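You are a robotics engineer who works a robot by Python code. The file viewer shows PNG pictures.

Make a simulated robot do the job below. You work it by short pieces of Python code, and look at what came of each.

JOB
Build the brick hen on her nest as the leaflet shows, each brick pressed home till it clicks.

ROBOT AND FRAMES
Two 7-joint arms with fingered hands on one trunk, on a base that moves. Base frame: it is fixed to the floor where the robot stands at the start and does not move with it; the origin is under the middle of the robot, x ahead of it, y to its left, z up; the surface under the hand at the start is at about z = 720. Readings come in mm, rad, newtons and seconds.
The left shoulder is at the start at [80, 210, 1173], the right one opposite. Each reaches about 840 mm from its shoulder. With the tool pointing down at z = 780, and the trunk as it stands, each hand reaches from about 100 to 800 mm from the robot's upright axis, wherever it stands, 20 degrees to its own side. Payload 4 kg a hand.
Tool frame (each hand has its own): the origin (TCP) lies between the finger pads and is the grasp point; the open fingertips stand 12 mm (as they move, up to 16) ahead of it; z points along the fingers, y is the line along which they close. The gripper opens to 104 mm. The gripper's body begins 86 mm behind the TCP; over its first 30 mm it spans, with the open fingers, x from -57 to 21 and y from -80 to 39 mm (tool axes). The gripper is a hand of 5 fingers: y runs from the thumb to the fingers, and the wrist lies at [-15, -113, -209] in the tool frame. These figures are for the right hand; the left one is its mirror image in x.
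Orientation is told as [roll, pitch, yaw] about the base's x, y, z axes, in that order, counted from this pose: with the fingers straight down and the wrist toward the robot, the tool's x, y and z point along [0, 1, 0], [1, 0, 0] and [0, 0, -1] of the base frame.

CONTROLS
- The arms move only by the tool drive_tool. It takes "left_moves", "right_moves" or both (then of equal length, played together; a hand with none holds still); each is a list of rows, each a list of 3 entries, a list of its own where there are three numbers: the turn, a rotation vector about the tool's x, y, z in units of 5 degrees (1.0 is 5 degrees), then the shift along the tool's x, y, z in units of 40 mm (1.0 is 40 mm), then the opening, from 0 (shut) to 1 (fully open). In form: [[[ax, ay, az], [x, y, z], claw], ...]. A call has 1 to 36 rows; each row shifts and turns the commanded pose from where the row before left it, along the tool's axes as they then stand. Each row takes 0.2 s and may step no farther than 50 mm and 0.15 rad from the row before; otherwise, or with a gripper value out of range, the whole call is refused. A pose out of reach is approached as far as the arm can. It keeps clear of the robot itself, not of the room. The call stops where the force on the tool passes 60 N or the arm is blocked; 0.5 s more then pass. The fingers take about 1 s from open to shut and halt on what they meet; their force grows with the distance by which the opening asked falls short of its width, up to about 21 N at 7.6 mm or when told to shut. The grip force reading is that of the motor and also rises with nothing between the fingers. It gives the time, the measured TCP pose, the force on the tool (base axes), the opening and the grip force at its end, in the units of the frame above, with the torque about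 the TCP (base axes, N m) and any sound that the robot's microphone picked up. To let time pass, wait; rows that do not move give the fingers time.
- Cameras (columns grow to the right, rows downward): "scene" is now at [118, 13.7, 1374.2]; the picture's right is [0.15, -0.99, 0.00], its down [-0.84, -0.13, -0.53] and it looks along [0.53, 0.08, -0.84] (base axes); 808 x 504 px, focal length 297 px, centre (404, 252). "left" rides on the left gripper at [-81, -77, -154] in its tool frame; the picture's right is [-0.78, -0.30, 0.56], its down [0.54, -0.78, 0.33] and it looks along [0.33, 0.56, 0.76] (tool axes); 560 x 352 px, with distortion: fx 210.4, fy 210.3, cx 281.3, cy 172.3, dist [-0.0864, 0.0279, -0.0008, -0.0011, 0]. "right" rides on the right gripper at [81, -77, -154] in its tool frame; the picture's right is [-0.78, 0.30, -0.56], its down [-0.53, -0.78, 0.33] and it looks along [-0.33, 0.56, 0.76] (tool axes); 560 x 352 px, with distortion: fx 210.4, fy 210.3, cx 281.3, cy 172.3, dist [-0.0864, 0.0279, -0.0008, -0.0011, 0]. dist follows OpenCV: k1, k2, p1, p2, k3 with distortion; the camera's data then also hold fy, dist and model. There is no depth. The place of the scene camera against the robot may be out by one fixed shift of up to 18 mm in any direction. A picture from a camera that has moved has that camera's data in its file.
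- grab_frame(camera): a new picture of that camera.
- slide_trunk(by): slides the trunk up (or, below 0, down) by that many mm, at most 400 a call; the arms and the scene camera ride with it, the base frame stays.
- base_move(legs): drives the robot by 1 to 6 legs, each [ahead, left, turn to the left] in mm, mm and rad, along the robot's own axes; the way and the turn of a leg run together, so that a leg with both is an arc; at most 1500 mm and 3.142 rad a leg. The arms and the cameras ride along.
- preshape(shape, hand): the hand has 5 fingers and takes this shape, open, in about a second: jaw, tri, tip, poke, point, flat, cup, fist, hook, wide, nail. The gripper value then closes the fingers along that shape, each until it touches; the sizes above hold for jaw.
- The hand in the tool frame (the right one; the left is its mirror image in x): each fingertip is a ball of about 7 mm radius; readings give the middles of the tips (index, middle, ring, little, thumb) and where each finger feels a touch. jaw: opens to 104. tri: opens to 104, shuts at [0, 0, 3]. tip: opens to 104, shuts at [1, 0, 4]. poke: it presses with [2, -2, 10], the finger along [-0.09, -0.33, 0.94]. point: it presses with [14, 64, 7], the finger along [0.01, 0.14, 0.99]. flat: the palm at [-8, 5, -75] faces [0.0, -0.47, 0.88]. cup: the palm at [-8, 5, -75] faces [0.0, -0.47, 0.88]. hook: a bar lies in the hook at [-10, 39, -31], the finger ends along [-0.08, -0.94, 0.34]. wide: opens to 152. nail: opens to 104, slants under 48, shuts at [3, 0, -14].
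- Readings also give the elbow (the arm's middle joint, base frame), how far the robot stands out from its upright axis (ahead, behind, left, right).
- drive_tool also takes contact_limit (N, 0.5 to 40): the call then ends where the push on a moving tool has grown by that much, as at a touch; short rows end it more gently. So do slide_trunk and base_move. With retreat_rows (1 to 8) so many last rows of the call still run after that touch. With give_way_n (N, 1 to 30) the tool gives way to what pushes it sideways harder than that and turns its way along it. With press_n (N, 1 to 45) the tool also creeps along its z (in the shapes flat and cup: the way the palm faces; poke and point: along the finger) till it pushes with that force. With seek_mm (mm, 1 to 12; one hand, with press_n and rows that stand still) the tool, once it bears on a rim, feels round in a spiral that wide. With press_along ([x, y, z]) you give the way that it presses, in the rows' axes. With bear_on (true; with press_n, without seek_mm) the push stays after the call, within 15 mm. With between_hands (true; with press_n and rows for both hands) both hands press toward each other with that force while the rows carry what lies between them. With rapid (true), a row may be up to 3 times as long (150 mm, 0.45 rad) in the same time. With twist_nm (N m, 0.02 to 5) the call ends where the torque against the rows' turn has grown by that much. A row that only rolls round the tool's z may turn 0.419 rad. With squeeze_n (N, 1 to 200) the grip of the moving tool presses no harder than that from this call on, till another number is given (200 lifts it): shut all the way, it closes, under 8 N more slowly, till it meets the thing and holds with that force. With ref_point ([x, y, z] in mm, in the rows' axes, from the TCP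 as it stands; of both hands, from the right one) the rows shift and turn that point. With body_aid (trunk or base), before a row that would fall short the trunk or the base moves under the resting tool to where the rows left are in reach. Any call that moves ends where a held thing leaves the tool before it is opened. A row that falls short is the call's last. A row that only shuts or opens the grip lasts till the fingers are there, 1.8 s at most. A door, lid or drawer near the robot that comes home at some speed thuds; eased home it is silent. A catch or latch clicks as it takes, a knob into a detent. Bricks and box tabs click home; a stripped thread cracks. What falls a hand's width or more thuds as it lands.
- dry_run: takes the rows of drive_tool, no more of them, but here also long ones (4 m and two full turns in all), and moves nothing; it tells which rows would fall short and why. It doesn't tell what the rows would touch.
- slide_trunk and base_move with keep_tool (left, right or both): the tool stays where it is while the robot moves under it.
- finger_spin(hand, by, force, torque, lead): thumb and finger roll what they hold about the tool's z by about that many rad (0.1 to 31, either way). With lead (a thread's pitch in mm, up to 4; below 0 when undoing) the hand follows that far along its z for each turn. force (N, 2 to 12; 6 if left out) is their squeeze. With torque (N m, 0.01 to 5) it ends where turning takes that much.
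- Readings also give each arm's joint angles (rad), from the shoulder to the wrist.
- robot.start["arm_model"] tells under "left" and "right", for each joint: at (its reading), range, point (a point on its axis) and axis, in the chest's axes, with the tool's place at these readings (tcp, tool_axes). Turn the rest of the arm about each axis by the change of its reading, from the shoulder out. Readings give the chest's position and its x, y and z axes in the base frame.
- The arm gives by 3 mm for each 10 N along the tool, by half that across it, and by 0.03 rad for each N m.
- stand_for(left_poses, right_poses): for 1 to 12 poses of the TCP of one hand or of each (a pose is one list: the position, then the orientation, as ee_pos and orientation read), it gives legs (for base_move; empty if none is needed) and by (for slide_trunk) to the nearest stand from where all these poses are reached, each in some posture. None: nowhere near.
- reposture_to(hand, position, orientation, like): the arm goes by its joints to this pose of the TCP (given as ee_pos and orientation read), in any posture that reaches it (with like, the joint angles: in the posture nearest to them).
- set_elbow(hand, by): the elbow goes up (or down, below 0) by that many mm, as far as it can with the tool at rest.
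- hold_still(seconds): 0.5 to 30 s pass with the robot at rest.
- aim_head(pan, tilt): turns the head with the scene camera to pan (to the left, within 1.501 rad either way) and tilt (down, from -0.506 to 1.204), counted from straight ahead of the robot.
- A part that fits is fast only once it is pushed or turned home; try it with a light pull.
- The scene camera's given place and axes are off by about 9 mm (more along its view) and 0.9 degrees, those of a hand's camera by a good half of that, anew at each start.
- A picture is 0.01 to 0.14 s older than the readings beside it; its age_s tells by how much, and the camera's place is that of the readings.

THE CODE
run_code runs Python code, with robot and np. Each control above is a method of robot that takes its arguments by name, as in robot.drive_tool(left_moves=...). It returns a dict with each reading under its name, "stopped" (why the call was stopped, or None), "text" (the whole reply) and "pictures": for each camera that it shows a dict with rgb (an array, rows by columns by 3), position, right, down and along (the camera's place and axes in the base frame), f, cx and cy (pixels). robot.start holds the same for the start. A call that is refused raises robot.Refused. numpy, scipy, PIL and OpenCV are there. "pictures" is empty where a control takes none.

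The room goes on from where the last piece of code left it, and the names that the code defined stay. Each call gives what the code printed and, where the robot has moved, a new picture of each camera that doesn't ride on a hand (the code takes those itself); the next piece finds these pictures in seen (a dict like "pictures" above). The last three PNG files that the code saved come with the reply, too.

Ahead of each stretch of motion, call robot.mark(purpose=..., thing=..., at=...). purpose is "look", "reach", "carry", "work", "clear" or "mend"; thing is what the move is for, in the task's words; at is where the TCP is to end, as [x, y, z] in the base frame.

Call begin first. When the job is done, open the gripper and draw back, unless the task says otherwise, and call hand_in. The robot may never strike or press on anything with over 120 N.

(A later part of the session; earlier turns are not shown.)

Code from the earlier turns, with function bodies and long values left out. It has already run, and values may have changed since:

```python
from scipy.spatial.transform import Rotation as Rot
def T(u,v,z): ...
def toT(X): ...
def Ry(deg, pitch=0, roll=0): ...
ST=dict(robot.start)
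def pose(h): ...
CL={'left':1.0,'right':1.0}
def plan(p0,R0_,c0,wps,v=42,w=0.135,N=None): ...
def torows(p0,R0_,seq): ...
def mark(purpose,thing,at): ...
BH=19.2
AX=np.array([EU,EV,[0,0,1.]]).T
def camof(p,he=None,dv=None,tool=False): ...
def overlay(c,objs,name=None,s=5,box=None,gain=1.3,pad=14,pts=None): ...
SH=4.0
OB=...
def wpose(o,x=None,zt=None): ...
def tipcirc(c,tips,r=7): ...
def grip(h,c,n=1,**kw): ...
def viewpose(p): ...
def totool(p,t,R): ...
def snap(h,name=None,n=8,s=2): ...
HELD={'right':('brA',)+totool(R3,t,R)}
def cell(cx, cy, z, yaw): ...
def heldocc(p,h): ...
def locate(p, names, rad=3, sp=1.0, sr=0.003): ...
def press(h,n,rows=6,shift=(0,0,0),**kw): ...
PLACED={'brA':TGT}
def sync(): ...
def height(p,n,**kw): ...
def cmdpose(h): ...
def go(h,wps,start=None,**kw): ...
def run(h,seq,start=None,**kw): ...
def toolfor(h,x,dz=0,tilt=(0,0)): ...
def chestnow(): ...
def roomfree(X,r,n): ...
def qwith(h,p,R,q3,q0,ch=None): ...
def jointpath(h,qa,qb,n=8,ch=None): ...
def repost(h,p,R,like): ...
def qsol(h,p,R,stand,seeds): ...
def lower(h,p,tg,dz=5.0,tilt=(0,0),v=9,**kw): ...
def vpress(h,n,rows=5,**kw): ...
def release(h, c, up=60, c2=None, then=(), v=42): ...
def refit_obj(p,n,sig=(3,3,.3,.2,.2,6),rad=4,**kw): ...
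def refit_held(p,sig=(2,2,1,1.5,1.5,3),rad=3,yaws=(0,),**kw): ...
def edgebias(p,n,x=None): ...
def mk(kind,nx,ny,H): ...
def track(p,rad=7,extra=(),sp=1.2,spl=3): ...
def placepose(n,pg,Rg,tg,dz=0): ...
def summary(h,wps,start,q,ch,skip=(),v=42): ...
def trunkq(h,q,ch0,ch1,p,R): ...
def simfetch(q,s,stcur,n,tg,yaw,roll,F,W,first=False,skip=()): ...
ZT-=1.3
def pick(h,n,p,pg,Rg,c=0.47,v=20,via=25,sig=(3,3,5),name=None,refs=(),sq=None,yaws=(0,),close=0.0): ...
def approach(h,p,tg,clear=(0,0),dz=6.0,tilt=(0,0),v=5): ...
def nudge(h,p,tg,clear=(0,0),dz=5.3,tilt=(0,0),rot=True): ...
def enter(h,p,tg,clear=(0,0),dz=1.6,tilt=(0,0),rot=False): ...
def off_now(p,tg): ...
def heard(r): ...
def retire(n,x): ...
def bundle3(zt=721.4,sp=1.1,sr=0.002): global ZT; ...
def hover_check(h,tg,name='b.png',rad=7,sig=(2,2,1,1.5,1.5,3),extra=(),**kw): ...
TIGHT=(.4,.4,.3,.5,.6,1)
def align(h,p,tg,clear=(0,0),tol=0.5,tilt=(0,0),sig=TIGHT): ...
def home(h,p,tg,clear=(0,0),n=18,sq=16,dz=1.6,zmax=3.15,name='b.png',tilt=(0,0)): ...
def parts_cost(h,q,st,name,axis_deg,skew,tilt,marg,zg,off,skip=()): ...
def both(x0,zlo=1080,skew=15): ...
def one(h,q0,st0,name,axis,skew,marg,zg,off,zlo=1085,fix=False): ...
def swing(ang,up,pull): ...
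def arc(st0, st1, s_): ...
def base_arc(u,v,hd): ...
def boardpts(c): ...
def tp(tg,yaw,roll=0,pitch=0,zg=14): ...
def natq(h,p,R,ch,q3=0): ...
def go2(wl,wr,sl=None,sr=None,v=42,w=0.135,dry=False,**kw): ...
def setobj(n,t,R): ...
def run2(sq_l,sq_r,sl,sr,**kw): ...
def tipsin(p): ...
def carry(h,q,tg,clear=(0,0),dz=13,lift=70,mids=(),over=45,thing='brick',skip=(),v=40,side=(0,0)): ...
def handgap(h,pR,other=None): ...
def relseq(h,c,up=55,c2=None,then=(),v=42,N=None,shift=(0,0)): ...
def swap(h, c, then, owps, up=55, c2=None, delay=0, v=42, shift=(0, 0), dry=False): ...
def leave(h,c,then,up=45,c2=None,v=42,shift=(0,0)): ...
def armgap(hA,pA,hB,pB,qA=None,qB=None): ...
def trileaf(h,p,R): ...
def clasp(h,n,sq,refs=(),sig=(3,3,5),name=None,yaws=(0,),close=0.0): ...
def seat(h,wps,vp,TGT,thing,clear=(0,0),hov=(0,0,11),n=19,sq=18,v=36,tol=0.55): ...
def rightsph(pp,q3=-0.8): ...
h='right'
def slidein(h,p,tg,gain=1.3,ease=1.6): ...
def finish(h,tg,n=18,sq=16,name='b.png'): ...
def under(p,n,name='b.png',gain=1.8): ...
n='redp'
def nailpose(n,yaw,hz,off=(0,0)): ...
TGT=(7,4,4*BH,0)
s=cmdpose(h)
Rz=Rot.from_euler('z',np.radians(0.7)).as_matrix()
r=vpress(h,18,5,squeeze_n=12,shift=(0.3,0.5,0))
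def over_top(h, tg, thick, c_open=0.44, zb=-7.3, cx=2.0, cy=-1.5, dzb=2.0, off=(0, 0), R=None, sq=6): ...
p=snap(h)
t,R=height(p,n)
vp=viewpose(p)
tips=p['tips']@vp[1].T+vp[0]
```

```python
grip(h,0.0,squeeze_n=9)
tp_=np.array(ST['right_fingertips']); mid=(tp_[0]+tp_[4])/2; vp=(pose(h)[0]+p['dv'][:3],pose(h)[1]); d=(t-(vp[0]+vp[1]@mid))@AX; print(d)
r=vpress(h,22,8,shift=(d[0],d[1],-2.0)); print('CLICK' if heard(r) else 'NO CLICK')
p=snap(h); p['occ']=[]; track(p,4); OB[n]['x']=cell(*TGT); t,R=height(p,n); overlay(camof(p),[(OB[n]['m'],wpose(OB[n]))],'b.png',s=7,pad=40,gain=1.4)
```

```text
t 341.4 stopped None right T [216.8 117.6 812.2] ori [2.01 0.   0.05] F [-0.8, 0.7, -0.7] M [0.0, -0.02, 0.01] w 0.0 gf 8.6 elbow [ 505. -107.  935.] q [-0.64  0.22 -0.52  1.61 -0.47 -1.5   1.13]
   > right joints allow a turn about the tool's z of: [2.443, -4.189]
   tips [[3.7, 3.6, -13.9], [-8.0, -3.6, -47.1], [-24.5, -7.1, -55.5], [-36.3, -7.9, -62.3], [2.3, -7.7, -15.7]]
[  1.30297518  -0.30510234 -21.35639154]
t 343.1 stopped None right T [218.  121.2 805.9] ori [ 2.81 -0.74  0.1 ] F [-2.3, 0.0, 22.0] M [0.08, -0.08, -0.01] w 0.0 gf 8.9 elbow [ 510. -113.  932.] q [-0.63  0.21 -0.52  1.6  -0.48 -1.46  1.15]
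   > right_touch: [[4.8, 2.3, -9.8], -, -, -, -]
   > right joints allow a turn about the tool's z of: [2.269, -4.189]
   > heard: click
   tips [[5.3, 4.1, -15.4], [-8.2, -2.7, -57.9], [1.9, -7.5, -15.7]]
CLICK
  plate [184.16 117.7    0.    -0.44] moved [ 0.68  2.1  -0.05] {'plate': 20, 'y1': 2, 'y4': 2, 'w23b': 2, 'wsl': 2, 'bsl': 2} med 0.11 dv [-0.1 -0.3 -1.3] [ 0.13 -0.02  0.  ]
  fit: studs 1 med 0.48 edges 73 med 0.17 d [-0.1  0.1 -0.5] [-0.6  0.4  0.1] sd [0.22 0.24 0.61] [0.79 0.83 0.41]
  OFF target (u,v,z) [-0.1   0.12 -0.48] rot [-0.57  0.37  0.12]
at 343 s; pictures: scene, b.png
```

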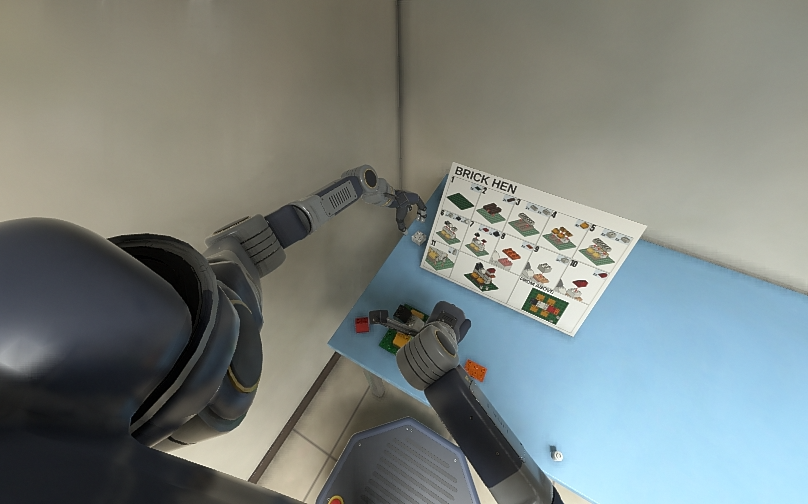

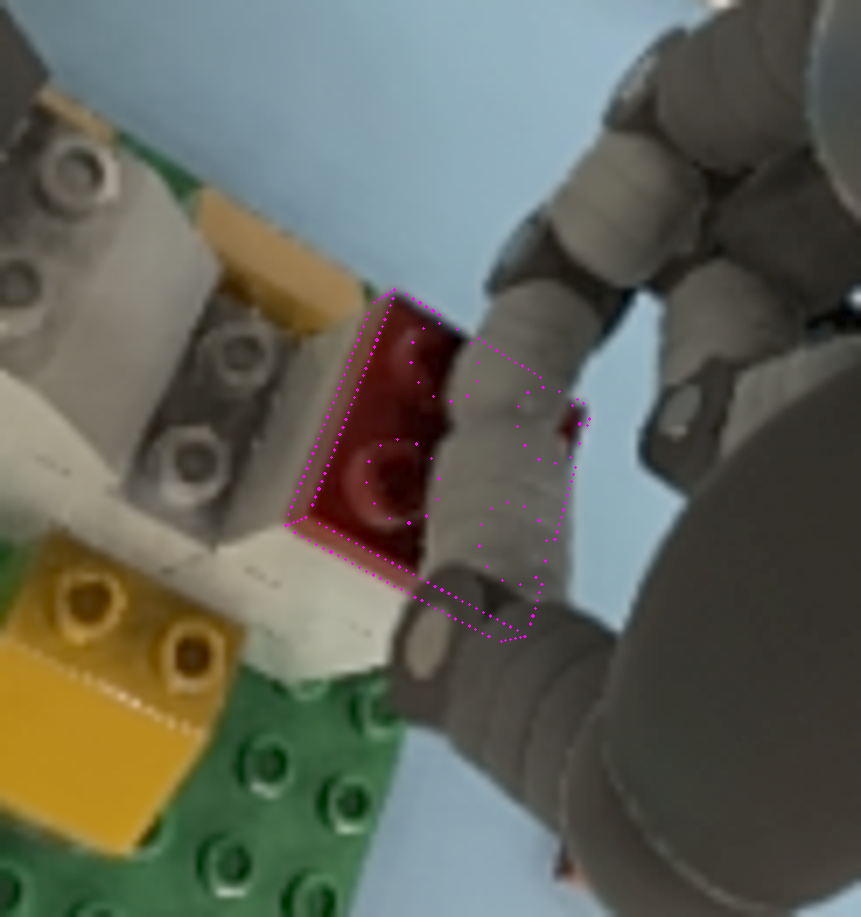

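```python
PLACED['redp']=TGT; sync()
n='orange'; pg,Rg=nailpose(n,OB[n]['x'][3],8.0,off=(-7,0))
pc,Rc=cmdpose(h); pa_=pose(h)[0]
seq=[(np.r_[pc[:2],pa_[2]],Rc,0.0),(np.r_[pc[:2],pa_[2]+9],Rc,0.0)]
wps=[(np.r_[pc[:2],pa_[2]+32],Rc,.1),(T(315,112,838),Rg,.42),(pg+[0,0,60],Rg,.42),(pg+[0,0,17],Rg,.42)]
summary(h,wps,seq[-1][:2],np.array(ST['right_joint angles']),chestnow(),['redp',n])
mark('reach','orange 2x3 plate',pg)
sq=seq+plan(*seq[-1],wps,v=36); print(robot.dry_run(right_moves=torows(pc,Rc,sq))['text'][:40])
run(h,sq,start=(pc,Rc))
p=snap(h,'a.png'); track(p,4); locate(p,['plate','y4','y1','redp'],rad=3,sp=1.2); refit_obj(p,n,rad=4); print(p['tips'][[0,4]])
overlay(camof(p),[(OB[n]['m'],wpose(OB[n]))],'b.png',s=7,pad=40,gain=1.4); height(p,'redp')
```

```text
err 0 leaf 135 wall 343 brick 32 body 66 lim 0.46(j6) step 0.16 q [-0.47 -0.13 -0.36  1.65 -0.55 -1.1   0.95] el [ 561. -202.  934.]
every row is in reach
right fingertips a
t 345.5 stopped None right T [321.5 113.6 731.5] ori [0.23 0.06 1.36] F [-0.2, 0.5, 0.9] M [-0.01, 0.01, 0.0] w 43.1 gf 0.0 elbow [ 562. -204.  935.] q [-0.45 -0.14 -0.38  1.66 -0.56 -1.1   0.94]
   > right joints allow a turn about the tool's z of: [2.618, -4.014]
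  plate [184.24 115.9    0.    -0.35] moved [ 0.08 -1.8   0.09] {'plate': 21, 'y1': 1, 'y4': 2, 'redp': 4} med 0.09 dv [-0.   0.3 -0.3] [-0.   -0.08 -0.01]
{'plate': 21, 'y4': 2, 'y1': 1, 'redp': 4}
{'plate': 21, 'y4': 2, 'y1': 1, 'redp': 4}
  located: n 28 med 0.09 dv [-0.   0.3 -0.3] [-0.   -0.08 -0.01]
  fit: studs 5 med 0.06 edges 81 med 0.25 d [ 0.3 -0.2  0.1] [-0.  -0.  -0.1] sd [0.17 0.17 0.28] [0.19 0.19 0.36]
   orange [327.2 112.4   0.    1.3] was [326.9 112.5   0.    1.4]
[[  1.2  29.2 -13.6]
 [  1.5 -29.5 -14.9]]
  fit: studs 4 med 0.20 edges 98 med 0.17 d [-0.1  0.2 -0.2] [-0.2 -0.3 -0. ] sd [0.09 0.19 0.17] [0.39 0.37 0.26]
  OFF target (u,v,z) [-0.07  0.22 -0.21] rot [-0.24 -0.29 -0.04]
at 346 s; pictures: scene, a.png, b.png
```

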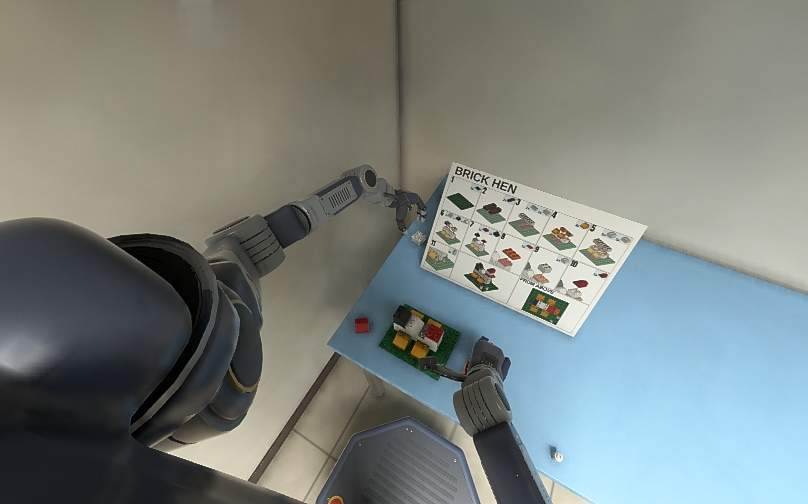

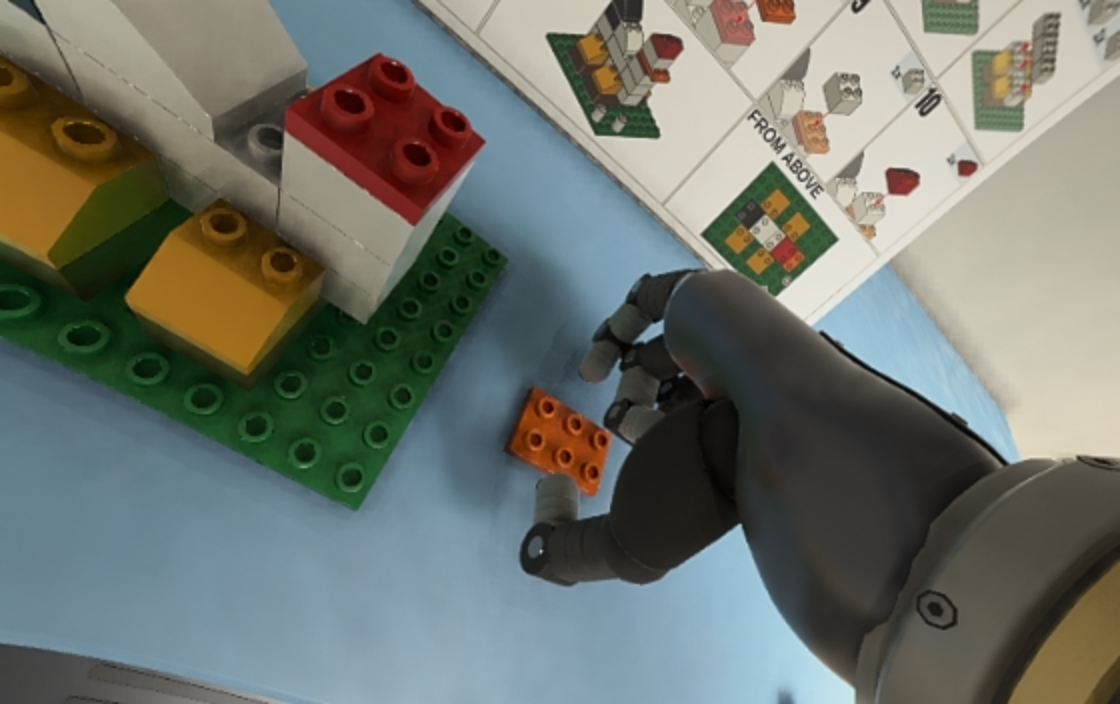

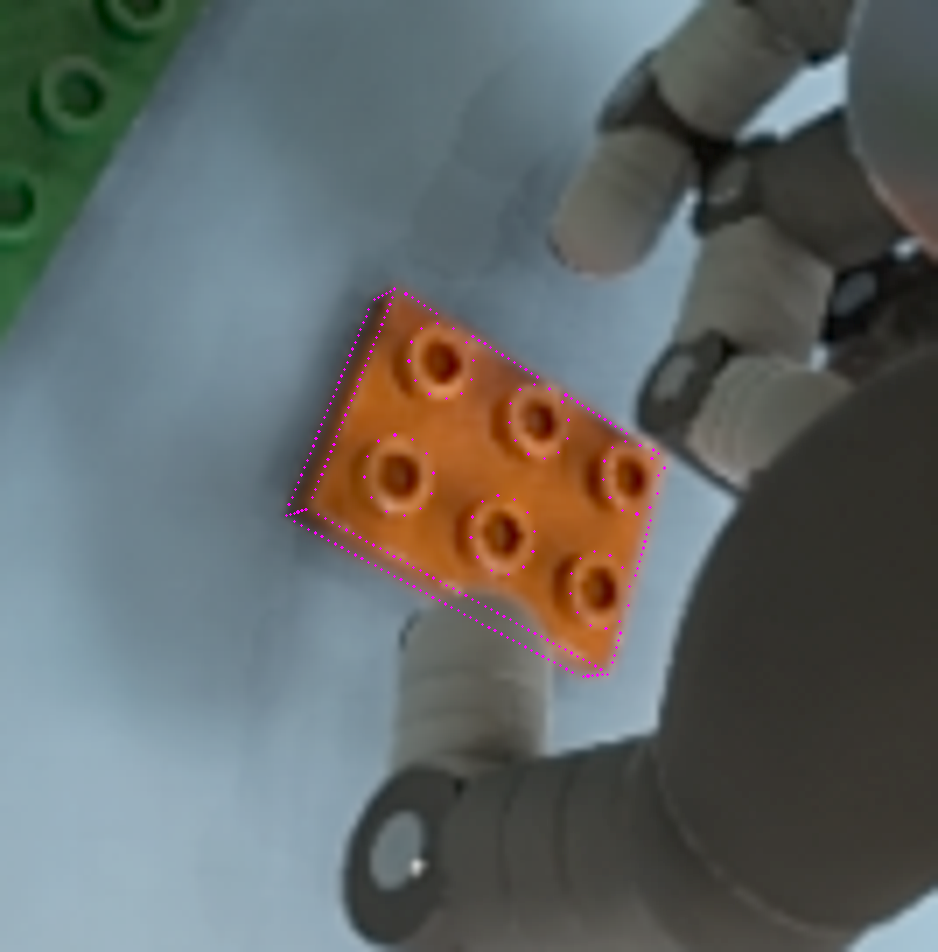

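```python
import inspect
h='right'; n='orange'
X0=OB[n]['x'].copy(); pg,Rg=nailpose(n,OB[n]['x'][3],8.5,off=(-7,0))
print(toT(pg),toT(viewpose(p)[0]),ST['right_fingertips'])
go(h,[(pg,Rg,0.42)],start=viewpose(p),v=14)
r=press(h,3,3)
print(r['text'][:600])
```

```text
[321.5 113.2 715.3] [321.5 113.9 731.2] [[1.2, 29.2, -13.6], [-9.0, -3.2, -47.6], [-24.4, -7.7, -54.5], [-36.9, -8.2, -62.4], [1.5, -29.5, -14.9]]
t 346.4 stopped None right T [321.1 113.3 714.2] ori [0.23 0.   1.48] F [-0.5, -0.2, -0.9] M [-0.01, 0.03, 0.0] w 43.1 gf 0.0 elbow [ 562. -204.  935.] q [-0.44 -0.14 -0.38  1.61 -0.57 -1.05  0.97]
   > right joints allow a turn about the tool's z of: [2.269, -3.84]
   err [-0.3  0.1 -1.1] [ 0.    0.23 -0.18]
t 347.4 stopped None right T [319.7 113.5 714.1] ori [ 0.34 -0.06  1.48] F [-0.5, -0.5, 2.4] M [-0.02, -0.02, -0.05] w 43.8 gf 0.1 elbow [ 562. -205.  933.] q [-0.44 -0.14 -0.38  1.6  -0.58 -1.04  0.98]
   > right_touch: [[5.4, 24.9, -7.0], -, -, -, [-2.0, -25.0, -7.3]]
   > right joints allow a turn about the tool's z of: [2.269, -3.84]
   tips [[1.4, 28.2, -13.8], [-9.0, -3.2, -47.6], [1.5, -29.5, -14.9]]
t: 347.4
left_ee_pos: [774.7, 292.7, 777.7]
left_orientation: [-0.264, -0.002, -0.561]
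left_ft_force: [-0.2, -0.4, 0.1]
left_mean force: [-0.2, 0.03, -0.18]
left_moment: [-0.01, 0.03, 0.01]
left_width: 51.1
left_gripper_force: 0.0
left_shape: tri
left_fingertips: [[-8.4, 32.6, 4.3], [7.6, 33.7, 3.8], [24.7, -7.1, -56.1], [36.3, -8.5, -61.5], [-0.5, -33.6, 2.4]]
left_joint angles: [0.805, 0.967, -1.353, 0.75, 1.539, -0.738, -0.461]
left_elbow: [439.9, 517.1, 1056.4]
right_ee_pos: [408.4, 101.8, 714.1]
right_orientation: [0.006, -0.001, -0.332]
right_ft_force: [-0.5, -0.5, 2.4]
right_mean force:
at 347 s; pictures: scene
```

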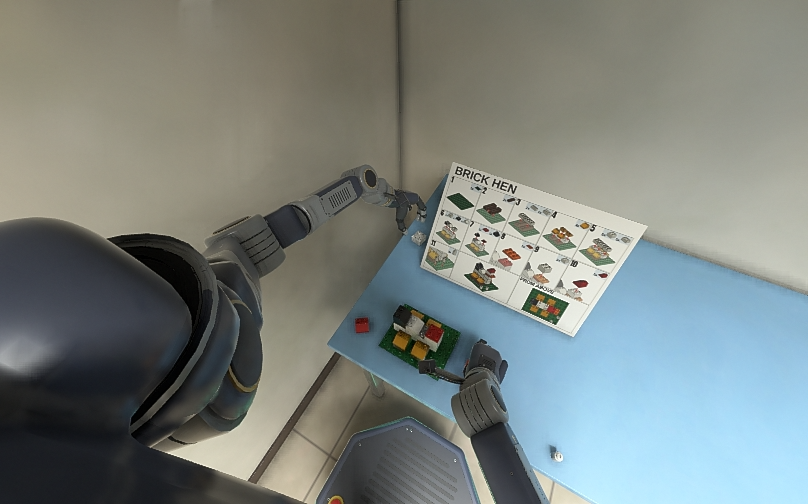

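```python
grip(h,0.0,n=2,squeeze_n=6,press_n=3)
OB[n]['held']=True
q=snap(h); HELD[h]=(n,)+totool(q,*wpose(OB[n])); heldocc(q,h)
track(q,4)
HELD[h]=(n,)+totool(q,*wpose(OB[n]))
t,R=refit_held(q,sig=(3,3,.4,.7,.7,5),rad=4)
overlay(camof(q),[(OB[n]['m'],(t,R))],'a.png',s=8,pad=30,gain=1.4); tipsin(q)
```

```text
t 348.3 stopped None right T [320.4 114.8 713.4] ori [ 0.29 -0.17  1.48] F [0.5, -1.1, 3.7] M [-0.02, -0.04, -0.01] w 28.4 gf 4.3 elbow [ 562. -205.  933.] q [-0.44 -0.14 -0.38  1.6  -0.58 -1.04  0.98]
   > right_touch: [[4.3, 15.2, -10.1], -, -, -, [2.0, -16.9, -13.2]]
   > right joints allow a turn about the tool's z of: [2.269, -3.84]
   tips [[1.4, 20.2, -14.9], [-9.0, -3.2, -47.6], [-24.4, -7.7, -54.5], [-36.9, -8.2, -62.4], [2.2, -23.4, -14.7]]
  plate [184.   116.12   0.    -0.22] moved [-0.24  0.22  0.14] {'plate': 22, 'y1': 1, 'y4': 2, 'redp': 3} med 0.10 dv [ 0.  -0.  -0.2] [-0.05 -0.06  0.  ]
  fit: studs 4 med 0.10 edges 66 med 0.26 d [-0.5  0.2  0.2] [-0.2 -0.   0.5] sd [0.26 0.27 0.37] [0.57 0.61 0.51]
  held orange in tool [-6.14 -2.33 -8.36] world T [326.7 112.6 721.5] rpy [-0.17 -0.01  1.78]
  tips in brick [[-7.4, 22.5, 6.7], [3.0, -1.1, 39.2], [-8.4, -21.1, 6.3]]
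at 348 s; pictures: scene, a.png
```

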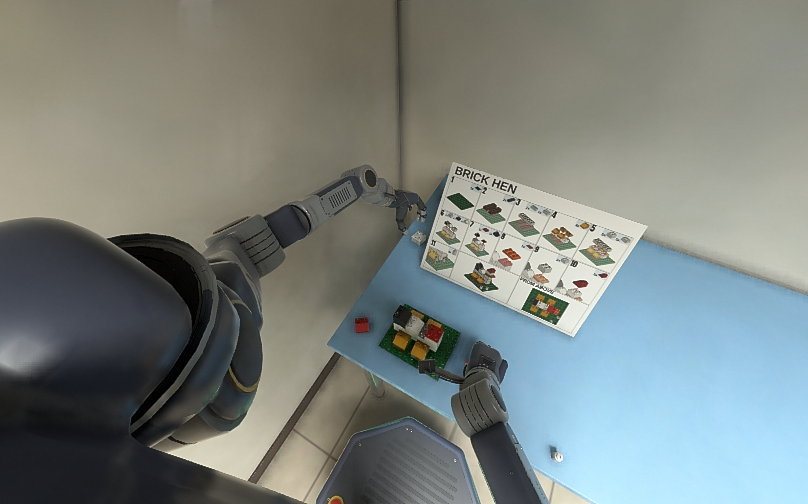

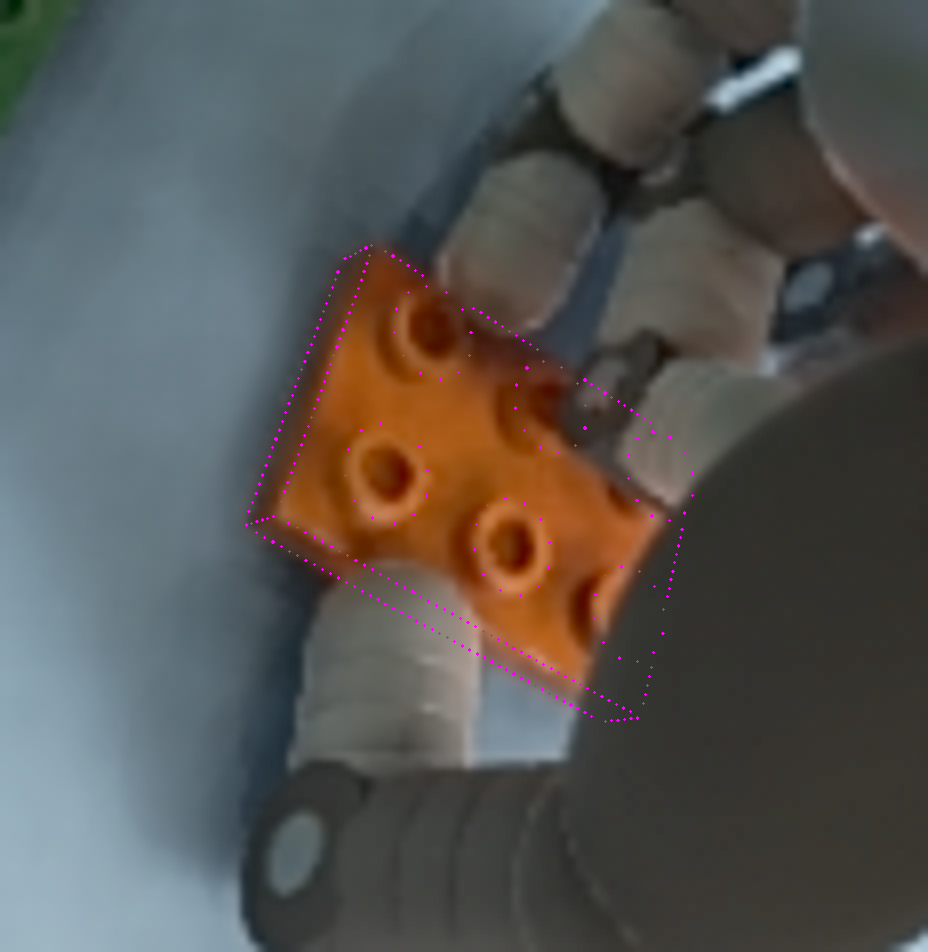

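```python
retire(n,X0); TGT=(7.5,4,4*BH+6.4,0); print(PLACED['redp'],cell(*TGT))
mark('carry','orange 2x3 plate',toolfor(h,cell(*TGT))[0])
s=cmdpose(h); a0=pose(h)[0]
seq=[(np.r_[s[0][:2],a0[2]+z],s[1],0.0) for z in (5,13,24,40)]
run(h,seq,start=s)
q=snap(h); heldocc(q,h); track(q,4); t,R=refit_held(q,sig=(1.5,1.5,1,2,2,3),rad=4)
overlay(camof(q),[(OB[n]['m'],(t,R))],'a.png',s=8,pad=30,gain=1.4); tipsin(q)
wps,vp=carry(h,q,TGT,dz=11,lift=85,over=30)
print([toT(w[0]).round() for w in wps])
```

```text
(7, 4, 76.8, 0) [ 2.23997520e+02  1.15965626e+02  8.96000000e+01 -2.16689645e-01]
t 349.6 stopped None right T [320.8 113.9 754. ] ori [0.23 0.   1.48] F [0.2, 0.6, -0.3] M [-0.02, -0.05, 0.02] w 25.9 gf 5.8 elbow [ 562. -205.  933.] q [-0.45 -0.14 -0.39  1.73 -0.55 -1.17  0.91]
   > right_touch: [[0.6, 15.1, -8.8], -, -, -, [-0.3, -16.6, -8.6]]
   > right joints allow a turn about the tool's z of: [1.396, -4.189]
  plate [183.67 116.93   0.    -0.31] moved [-0.33  0.81 -0.09] {'plate': 23, 'y1': 2, 'y4': 2, 'wsl': 2, 'redp': 4} med 0.11 dv [ 0.1 -0.1 -0.3] [0.09 0.02 0.01]
  fit: studs 4 med 0.13 edges 68 med 0.21 d [-0.5  0.2  0. ] [-0.9 -3.3 -0.6] sd [0.39 0.44 0.67] [0.86 0.96 0.55]
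  held orange in tool [-5.59 -2.15 -8.37] world T [326.6 111.7 762.1] rpy [-1.07 -3.31  1.2 ]
  tips in brick [[-6.7, 22.2, 7.4], [6.2, -3.1, 48.1], [-7.2, -20.8, 6.4]]
    err 0 leaf 153 wall 334 brick 15 body 64 lim 0.47(j6) step 0.14 q [-0.63  0.21 -0.51  1.62 -0.48 -1.47  1.14] el [ 510. -111.  931.]
    brick clearance (np.float64(7.24999999999995), 'redp', array([218., 119., 814.]))
[array([321., 114., 839.]), array([218., 119., 844.]), array([218., 119., 826.]), array([218., 119., 814.])]
at 350 s; pictures: scene, a.png
```

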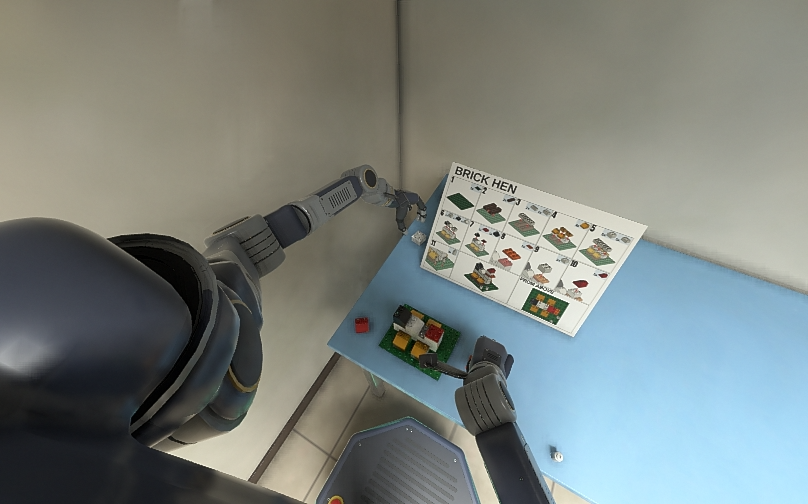

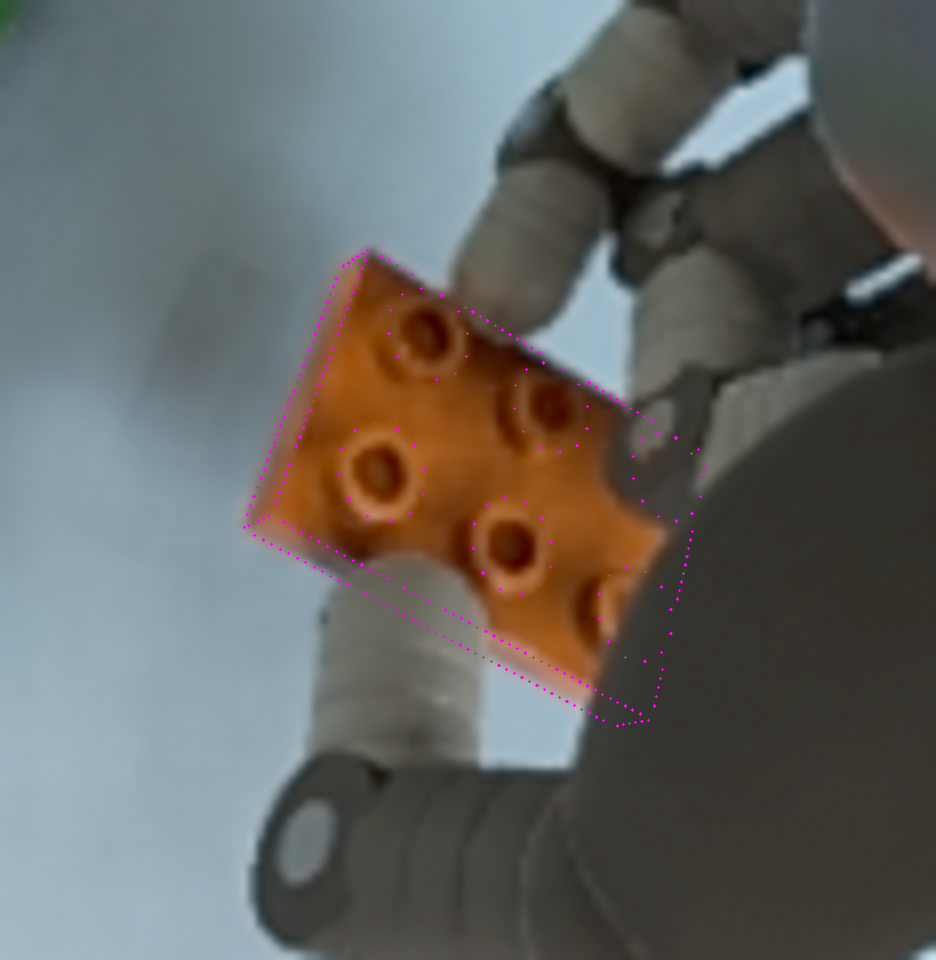

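```python
wps,vp=carry(h,q,TGT,dz=11,lift=70,over=26)
wps[0]=(wps[0][0]+AX@[-12,0,0],wps[0][1],None)
summary(h,wps,vp,np.array(ST[h+'_joint angles']),chestnow(),[n])
go(h,wps,start=vp,v=32)
p=hover_check(h,TGT,name='a.png',sig=(.9,.9,.4,1.2,1.5,2)); tipsin(p)
print(off_now(p,TGT))
```

```text
err 0 leaf 153 wall 334 brick 15 body 69 lim 0.49(j6) step 0.13 q [-0.63  0.21 -0.51  1.62 -0.48 -1.47  1.14] el [ 510. -111.  931.]
    brick clearance (np.float64(7.24999999999995), 'redp', array([218., 119., 814.]))
    err 0 leaf 152 wall 334 brick 15 body 70 lim 0.49(j6) step 0.13 q [-0.63  0.21 -0.51  1.62 -0.48 -1.47  1.14] el [ 510. -111.  931.]
t 351.5 stopped None right T [217.9 117.8 812.8] ori [ 3.21 -1.03 -0.13] F [0.6, -1.3, -0.5] M [0.01, 0.01, 0.04] w 26.0 gf 5.3 elbow [ 509. -111.  934.] q [-0.61  0.21 -0.54  1.62 -0.48 -1.48  1.15]
   > right_touch: [[-0.1, 14.9, -9.4], -, -, -, [-0.6, -15.7, -9.0]]
   > right joints allow a turn about the tool's z of: [2.443, -4.189]
   err [ 0.3 -1.3 -1.2] [ 0.14 -0.35  0.1 ]
  plate [183.87 115.42   0.    -0.47] moved [ 0.2  -1.51 -0.16] {'plate': 18, 'y1': 2, 'y4': 2, 'w23b': 1, 'wsl': 2, 'bsl': 2} med 0.10 dv [-0.   0.2 -0.2] [ 0.07 -0.08 -0.  ]
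  fit: studs 3 med 0.17 edges 65 med 0.21 d [-0.3 -0.2 -0. ] [-0.2 -0.8 -0.1] sd [0.28 0.28 0.37] [0.76 0.93 0.56]
  held orange in tool [-5.31 -2.37 -8.34] world T [223.6 115.5 820.6] rpy [-0.27 -1.26 -0.52]
  OFF target (u,v,z) [-0.29  0.37  9.61] rot [-0.28 -1.26 -0.06]
  tips in brick [[-6.3, 22.4, 7.6], [7.6, -2.3, 48.8], [-6.8, -20.6, 6.4]]
(array([-0.28696525,  0.36639606,  9.6083365 ]), array([-0.28350542, -1.25539965, -0.0596544 ]))
at 351 s; pictures: scene, a.png
```

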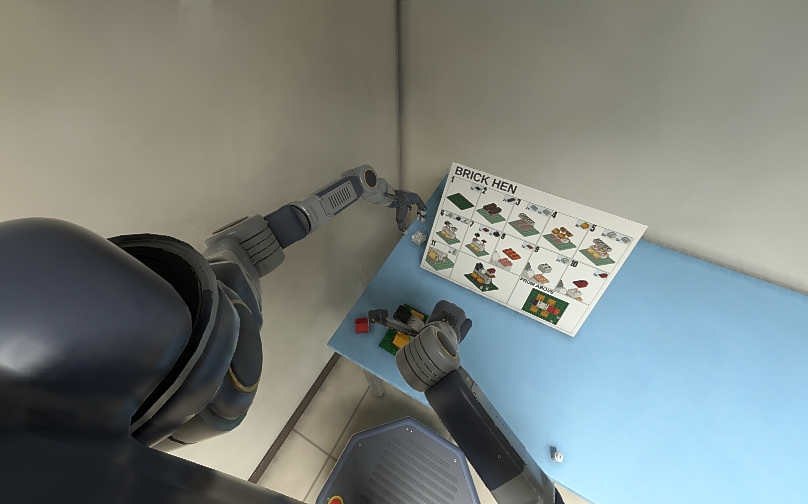

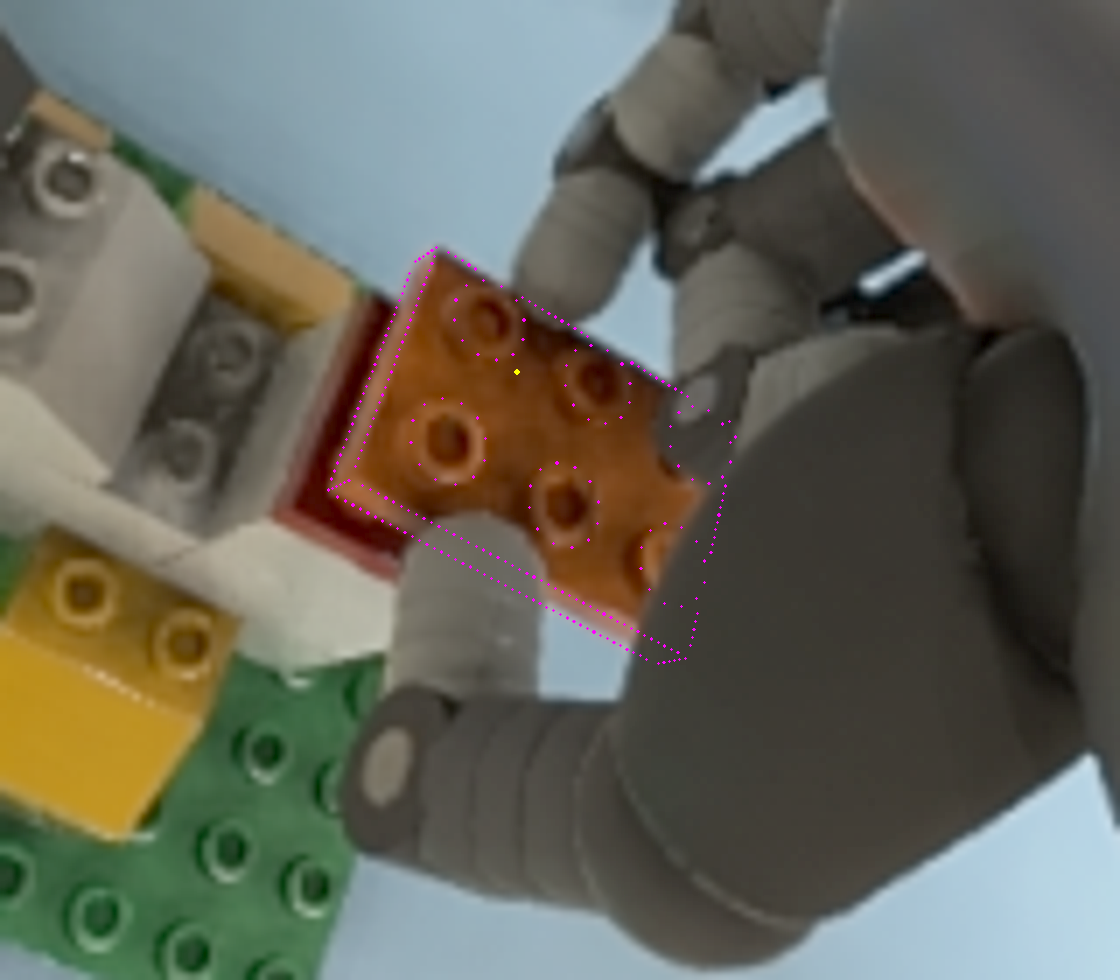

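```python
nn,t_,R_=HELD[h]; t_=t_.copy(); t_[2]=-7.95; HELD[h]=(nn,t_,R_)
t,R=refit_held(p,sig=(.9,.9,.1,1.2,1.5,2),occ=[(OB[j]['m'],wpose(OB[j])) for j in PLACED]); print(off_now(p,TGT)); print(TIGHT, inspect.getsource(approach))
p=align(h,p,TGT,tol=0.5,sig=(.5,.5,.1,.6,.8,1))
print(off_now(p,TGT))
```

```text
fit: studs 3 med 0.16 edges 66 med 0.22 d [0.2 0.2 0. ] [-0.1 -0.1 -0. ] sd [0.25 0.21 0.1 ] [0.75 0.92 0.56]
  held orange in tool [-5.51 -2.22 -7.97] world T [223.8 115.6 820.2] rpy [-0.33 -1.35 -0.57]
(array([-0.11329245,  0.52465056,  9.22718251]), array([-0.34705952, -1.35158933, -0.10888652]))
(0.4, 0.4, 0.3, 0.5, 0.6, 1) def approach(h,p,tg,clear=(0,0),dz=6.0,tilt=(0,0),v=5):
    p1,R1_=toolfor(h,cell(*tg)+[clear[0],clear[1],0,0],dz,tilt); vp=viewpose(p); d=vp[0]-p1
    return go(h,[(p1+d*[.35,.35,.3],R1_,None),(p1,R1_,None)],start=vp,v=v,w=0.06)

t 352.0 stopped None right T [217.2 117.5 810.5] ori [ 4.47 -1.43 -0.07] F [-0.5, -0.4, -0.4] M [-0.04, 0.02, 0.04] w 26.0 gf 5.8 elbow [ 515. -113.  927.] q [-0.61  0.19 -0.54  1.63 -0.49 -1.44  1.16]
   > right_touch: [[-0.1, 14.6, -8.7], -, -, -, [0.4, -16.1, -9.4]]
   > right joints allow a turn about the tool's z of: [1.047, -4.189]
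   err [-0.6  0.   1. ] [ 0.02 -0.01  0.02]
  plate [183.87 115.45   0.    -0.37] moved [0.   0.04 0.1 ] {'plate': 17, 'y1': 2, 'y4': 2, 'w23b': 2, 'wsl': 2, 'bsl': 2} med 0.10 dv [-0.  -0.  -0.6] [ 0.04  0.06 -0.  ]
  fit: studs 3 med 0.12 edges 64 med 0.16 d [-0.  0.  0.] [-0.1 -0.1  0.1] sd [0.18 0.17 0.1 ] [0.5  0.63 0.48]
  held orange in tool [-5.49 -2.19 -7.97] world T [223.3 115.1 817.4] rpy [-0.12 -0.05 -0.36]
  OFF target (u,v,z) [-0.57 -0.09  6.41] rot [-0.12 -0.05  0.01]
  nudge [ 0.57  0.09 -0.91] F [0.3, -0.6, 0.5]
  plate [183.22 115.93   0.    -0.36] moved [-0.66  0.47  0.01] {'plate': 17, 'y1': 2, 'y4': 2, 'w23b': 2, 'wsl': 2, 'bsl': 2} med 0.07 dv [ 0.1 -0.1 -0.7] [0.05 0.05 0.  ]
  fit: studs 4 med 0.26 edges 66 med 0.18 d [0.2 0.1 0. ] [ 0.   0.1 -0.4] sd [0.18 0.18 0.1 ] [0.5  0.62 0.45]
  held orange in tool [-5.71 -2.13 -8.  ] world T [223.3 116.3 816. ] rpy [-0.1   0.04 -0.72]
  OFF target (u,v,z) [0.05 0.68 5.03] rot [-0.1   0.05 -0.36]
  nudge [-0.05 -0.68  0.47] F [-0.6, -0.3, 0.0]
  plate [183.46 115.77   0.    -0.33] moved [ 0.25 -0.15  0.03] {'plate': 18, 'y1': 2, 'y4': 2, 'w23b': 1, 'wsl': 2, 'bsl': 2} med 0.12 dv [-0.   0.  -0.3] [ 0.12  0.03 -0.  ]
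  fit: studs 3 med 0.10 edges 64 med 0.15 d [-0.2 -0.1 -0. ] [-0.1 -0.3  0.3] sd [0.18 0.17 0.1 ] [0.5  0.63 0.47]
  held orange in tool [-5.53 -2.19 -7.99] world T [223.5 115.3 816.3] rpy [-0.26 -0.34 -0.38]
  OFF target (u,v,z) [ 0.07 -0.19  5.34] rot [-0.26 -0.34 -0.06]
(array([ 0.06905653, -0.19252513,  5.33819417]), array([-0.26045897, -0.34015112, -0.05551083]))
at 353 s; pictures: scene
```

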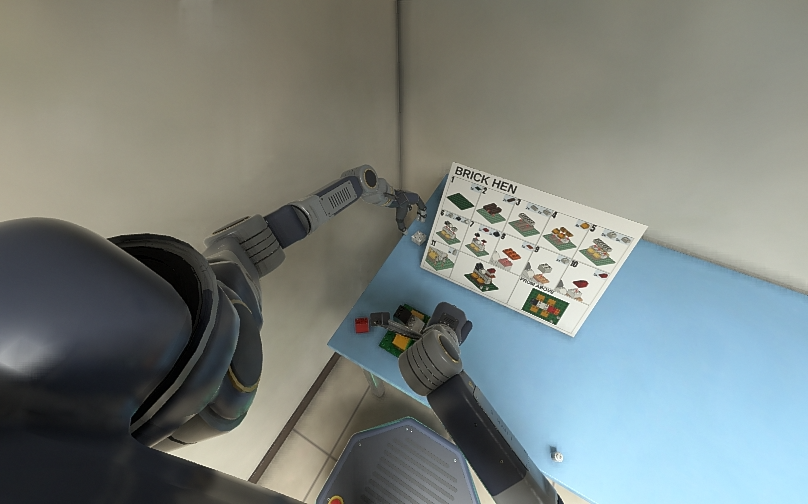

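```python
mark('work','orange 2x3 plate',toolfor(h,cell(*TGT))[0])
enter(h,p,TGT,dz=1.8)
p=hover_check(h,TGT,name='a.png',rad=4,sig=(.5,.5,.3,1,1.5,1)); tipsin(p); print(off_now(p,TGT))
```

```text
t 353.5 stopped None right T [217.2 117.1 808.6] ori [ 4.47 -1.43 -0.07] F [-0.7, 1.3, 2.7] M [0.02, 0.01, 0.03] w 25.9 gf 6.1 elbow [ 514. -118.  933.] q [-0.61  0.18 -0.54  1.63 -0.49 -1.43  1.17]
   > right_touch: [[0.1, 15.1, -8.9], -, -, -, [-0.3, -16.3, -9.2]]
   > right joints allow a turn about the tool's z of: [2.443, -4.189]
  plate [183.91 115.7    0.    -0.28] moved [ 0.44 -0.07  0.05] {'plate': 17, 'y1': 2, 'y4': 2, 'w23b': 2, 'wsl': 2, 'bsl': 2} med 0.08 dv [-0.1  0.  -1.3] [ 0.11  0.12 -0.  ]
  fit: studs 3 med 0.12 edges 65 med 0.09 d [0.2 0.1 0.1] [-0.1  1.  -0.5] sd [0.23 0.22 0.27] [0.65 0.82 0.47]
  held orange in tool [-5.71 -2.11 -8.09] world T [223.4 114.7 814.9] rpy [-0.27  0.86 -0.86]
  OFF target (u,v,z) [-0.49 -0.75  3.91] rot [-0.26  0.86 -0.58]
  tips in brick [[-7.0, 22.0, 8.0], [6.6, -2.8, 49.1], [-7.1, -21.0, 6.5]]
(array([-0.48841302, -0.75423768,  3.91433291]), array([-0.26344454,  0.86304446, -0.57847339]))
at 353 s; pictures: scene, a.png
```

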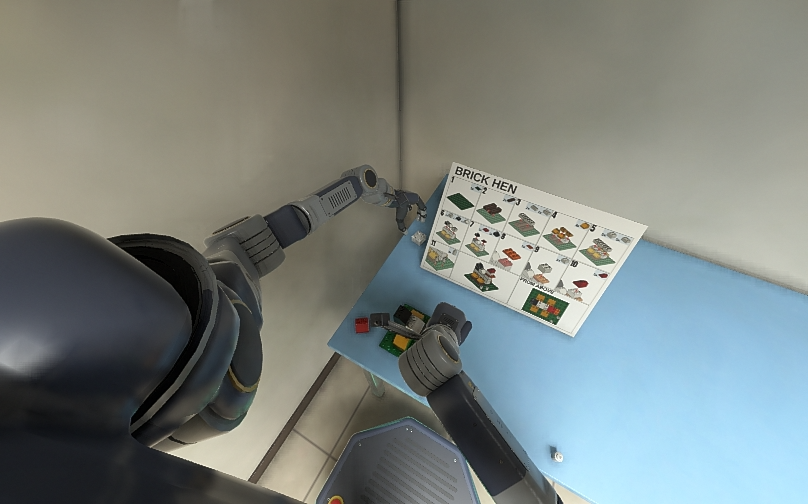

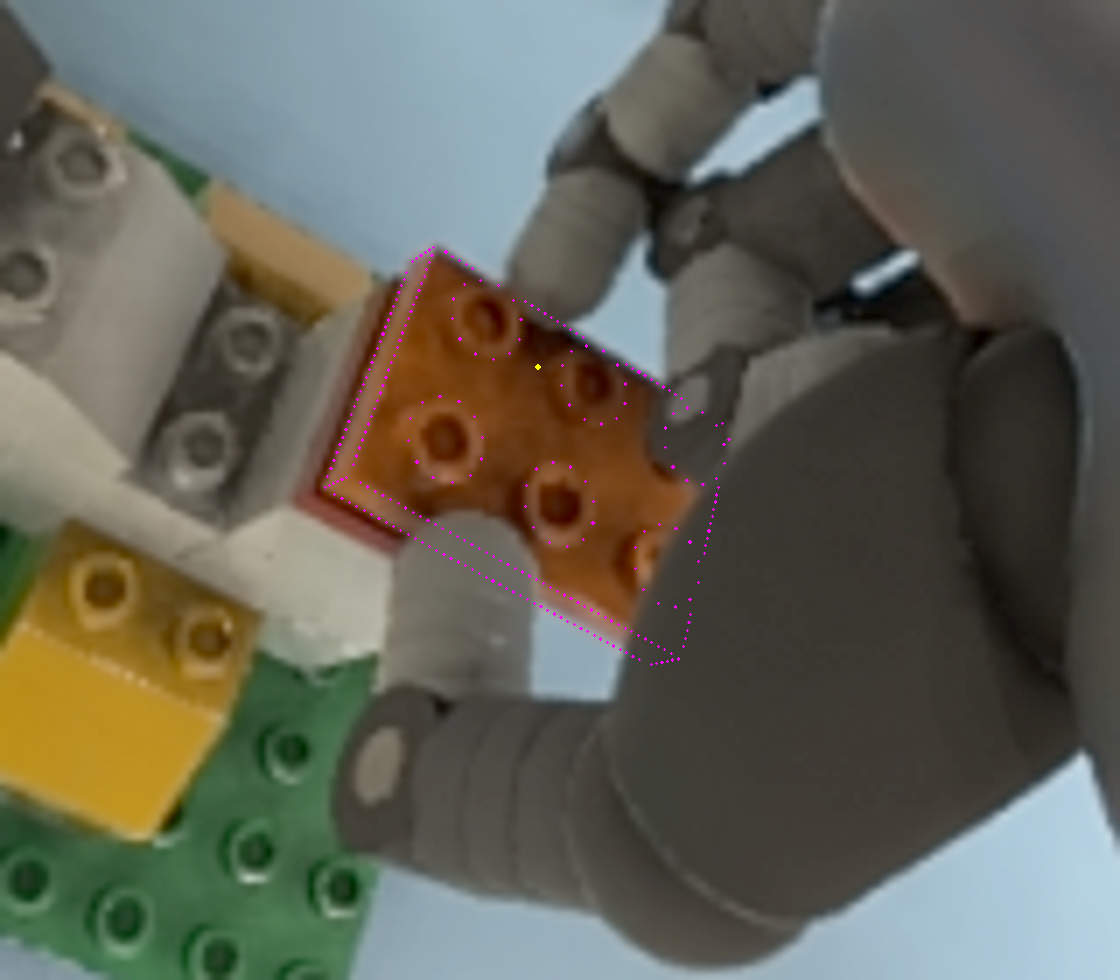

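```python
s=cmdpose(h); print(toT(s[0]),toT(pose(h)[0]))
sh=AX@np.array([0.6,1.0,0])
run(h,[(s[0]+sh*0.5+[0,0,0.8],s[1],0.0),(s[0]+sh*0.9+[0,0,0.5],s[1],0.0),(s[0]+sh+[0,0,0.0],s[1],0.0)],start=s)
p=hover_check(h,TGT,name='a.png',rad=4,sig=(.5,.5,.3,1,1.5,1)); tipsin(p); print(off_now(p,TGT))
```

```text
[217.5 117.8 805.6] [217.2 117.1 808.6]
t 354.3 stopped None right T [217.5 119.5 805.7] ori [ 4.47 -1.43 -0.07] F [-0.1, 1.2, 2.7] M [0.01, -0.01, 0.0] w 26.0 gf 5.7 elbow [ 514. -118.  933.] q [-0.6   0.18 -0.53  1.62 -0.49 -1.43  1.16]
   > right_touch: [[-0.4, 15.3, -9.3], -, -, -, [-0.7, -16.0, -8.2]]
   > right joints allow a turn about the tool's z of: [2.443, -4.189]
  plate [1.8441e+02 1.1752e+02 0.0000e+00 7.0000e-02] moved [0.5  1.83 0.35] {'plate': 18, 'y1': 2, 'y4': 2, 'w23b': 2, 'wsl': 2, 'bsl': 2} med 0.11 dv [-0.1 -0.3  1.3] [-0.01  0.03  0.  ]
  fit: studs 3 med 0.14 edges 66 med 0.07 d [ 0.1 -0.   0. ] [-0.2 -0.   0.2] sd [0.23 0.22 0.27] [0.65 0.82 0.47]
  held orange in tool [-5.8  -2.12 -8.14] world T [223.8 116.9 814.6] rpy [-0.57  0.76 -0.68]
  OFF target (u,v,z) [-0.56 -0.64  3.62] rot [-0.57  0.76 -0.75]
  tips in brick [[-7.0, 22.0, 8.0], [5.9, -1.6, 50.8], [-7.2, -21.0, 6.3]]
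(array([-0.56210258, -0.63652446,  3.61659438]), array([-0.56850115,  0.76093606, -0.7518142 ]))
at 354 s; pictures: scene, a.png
```

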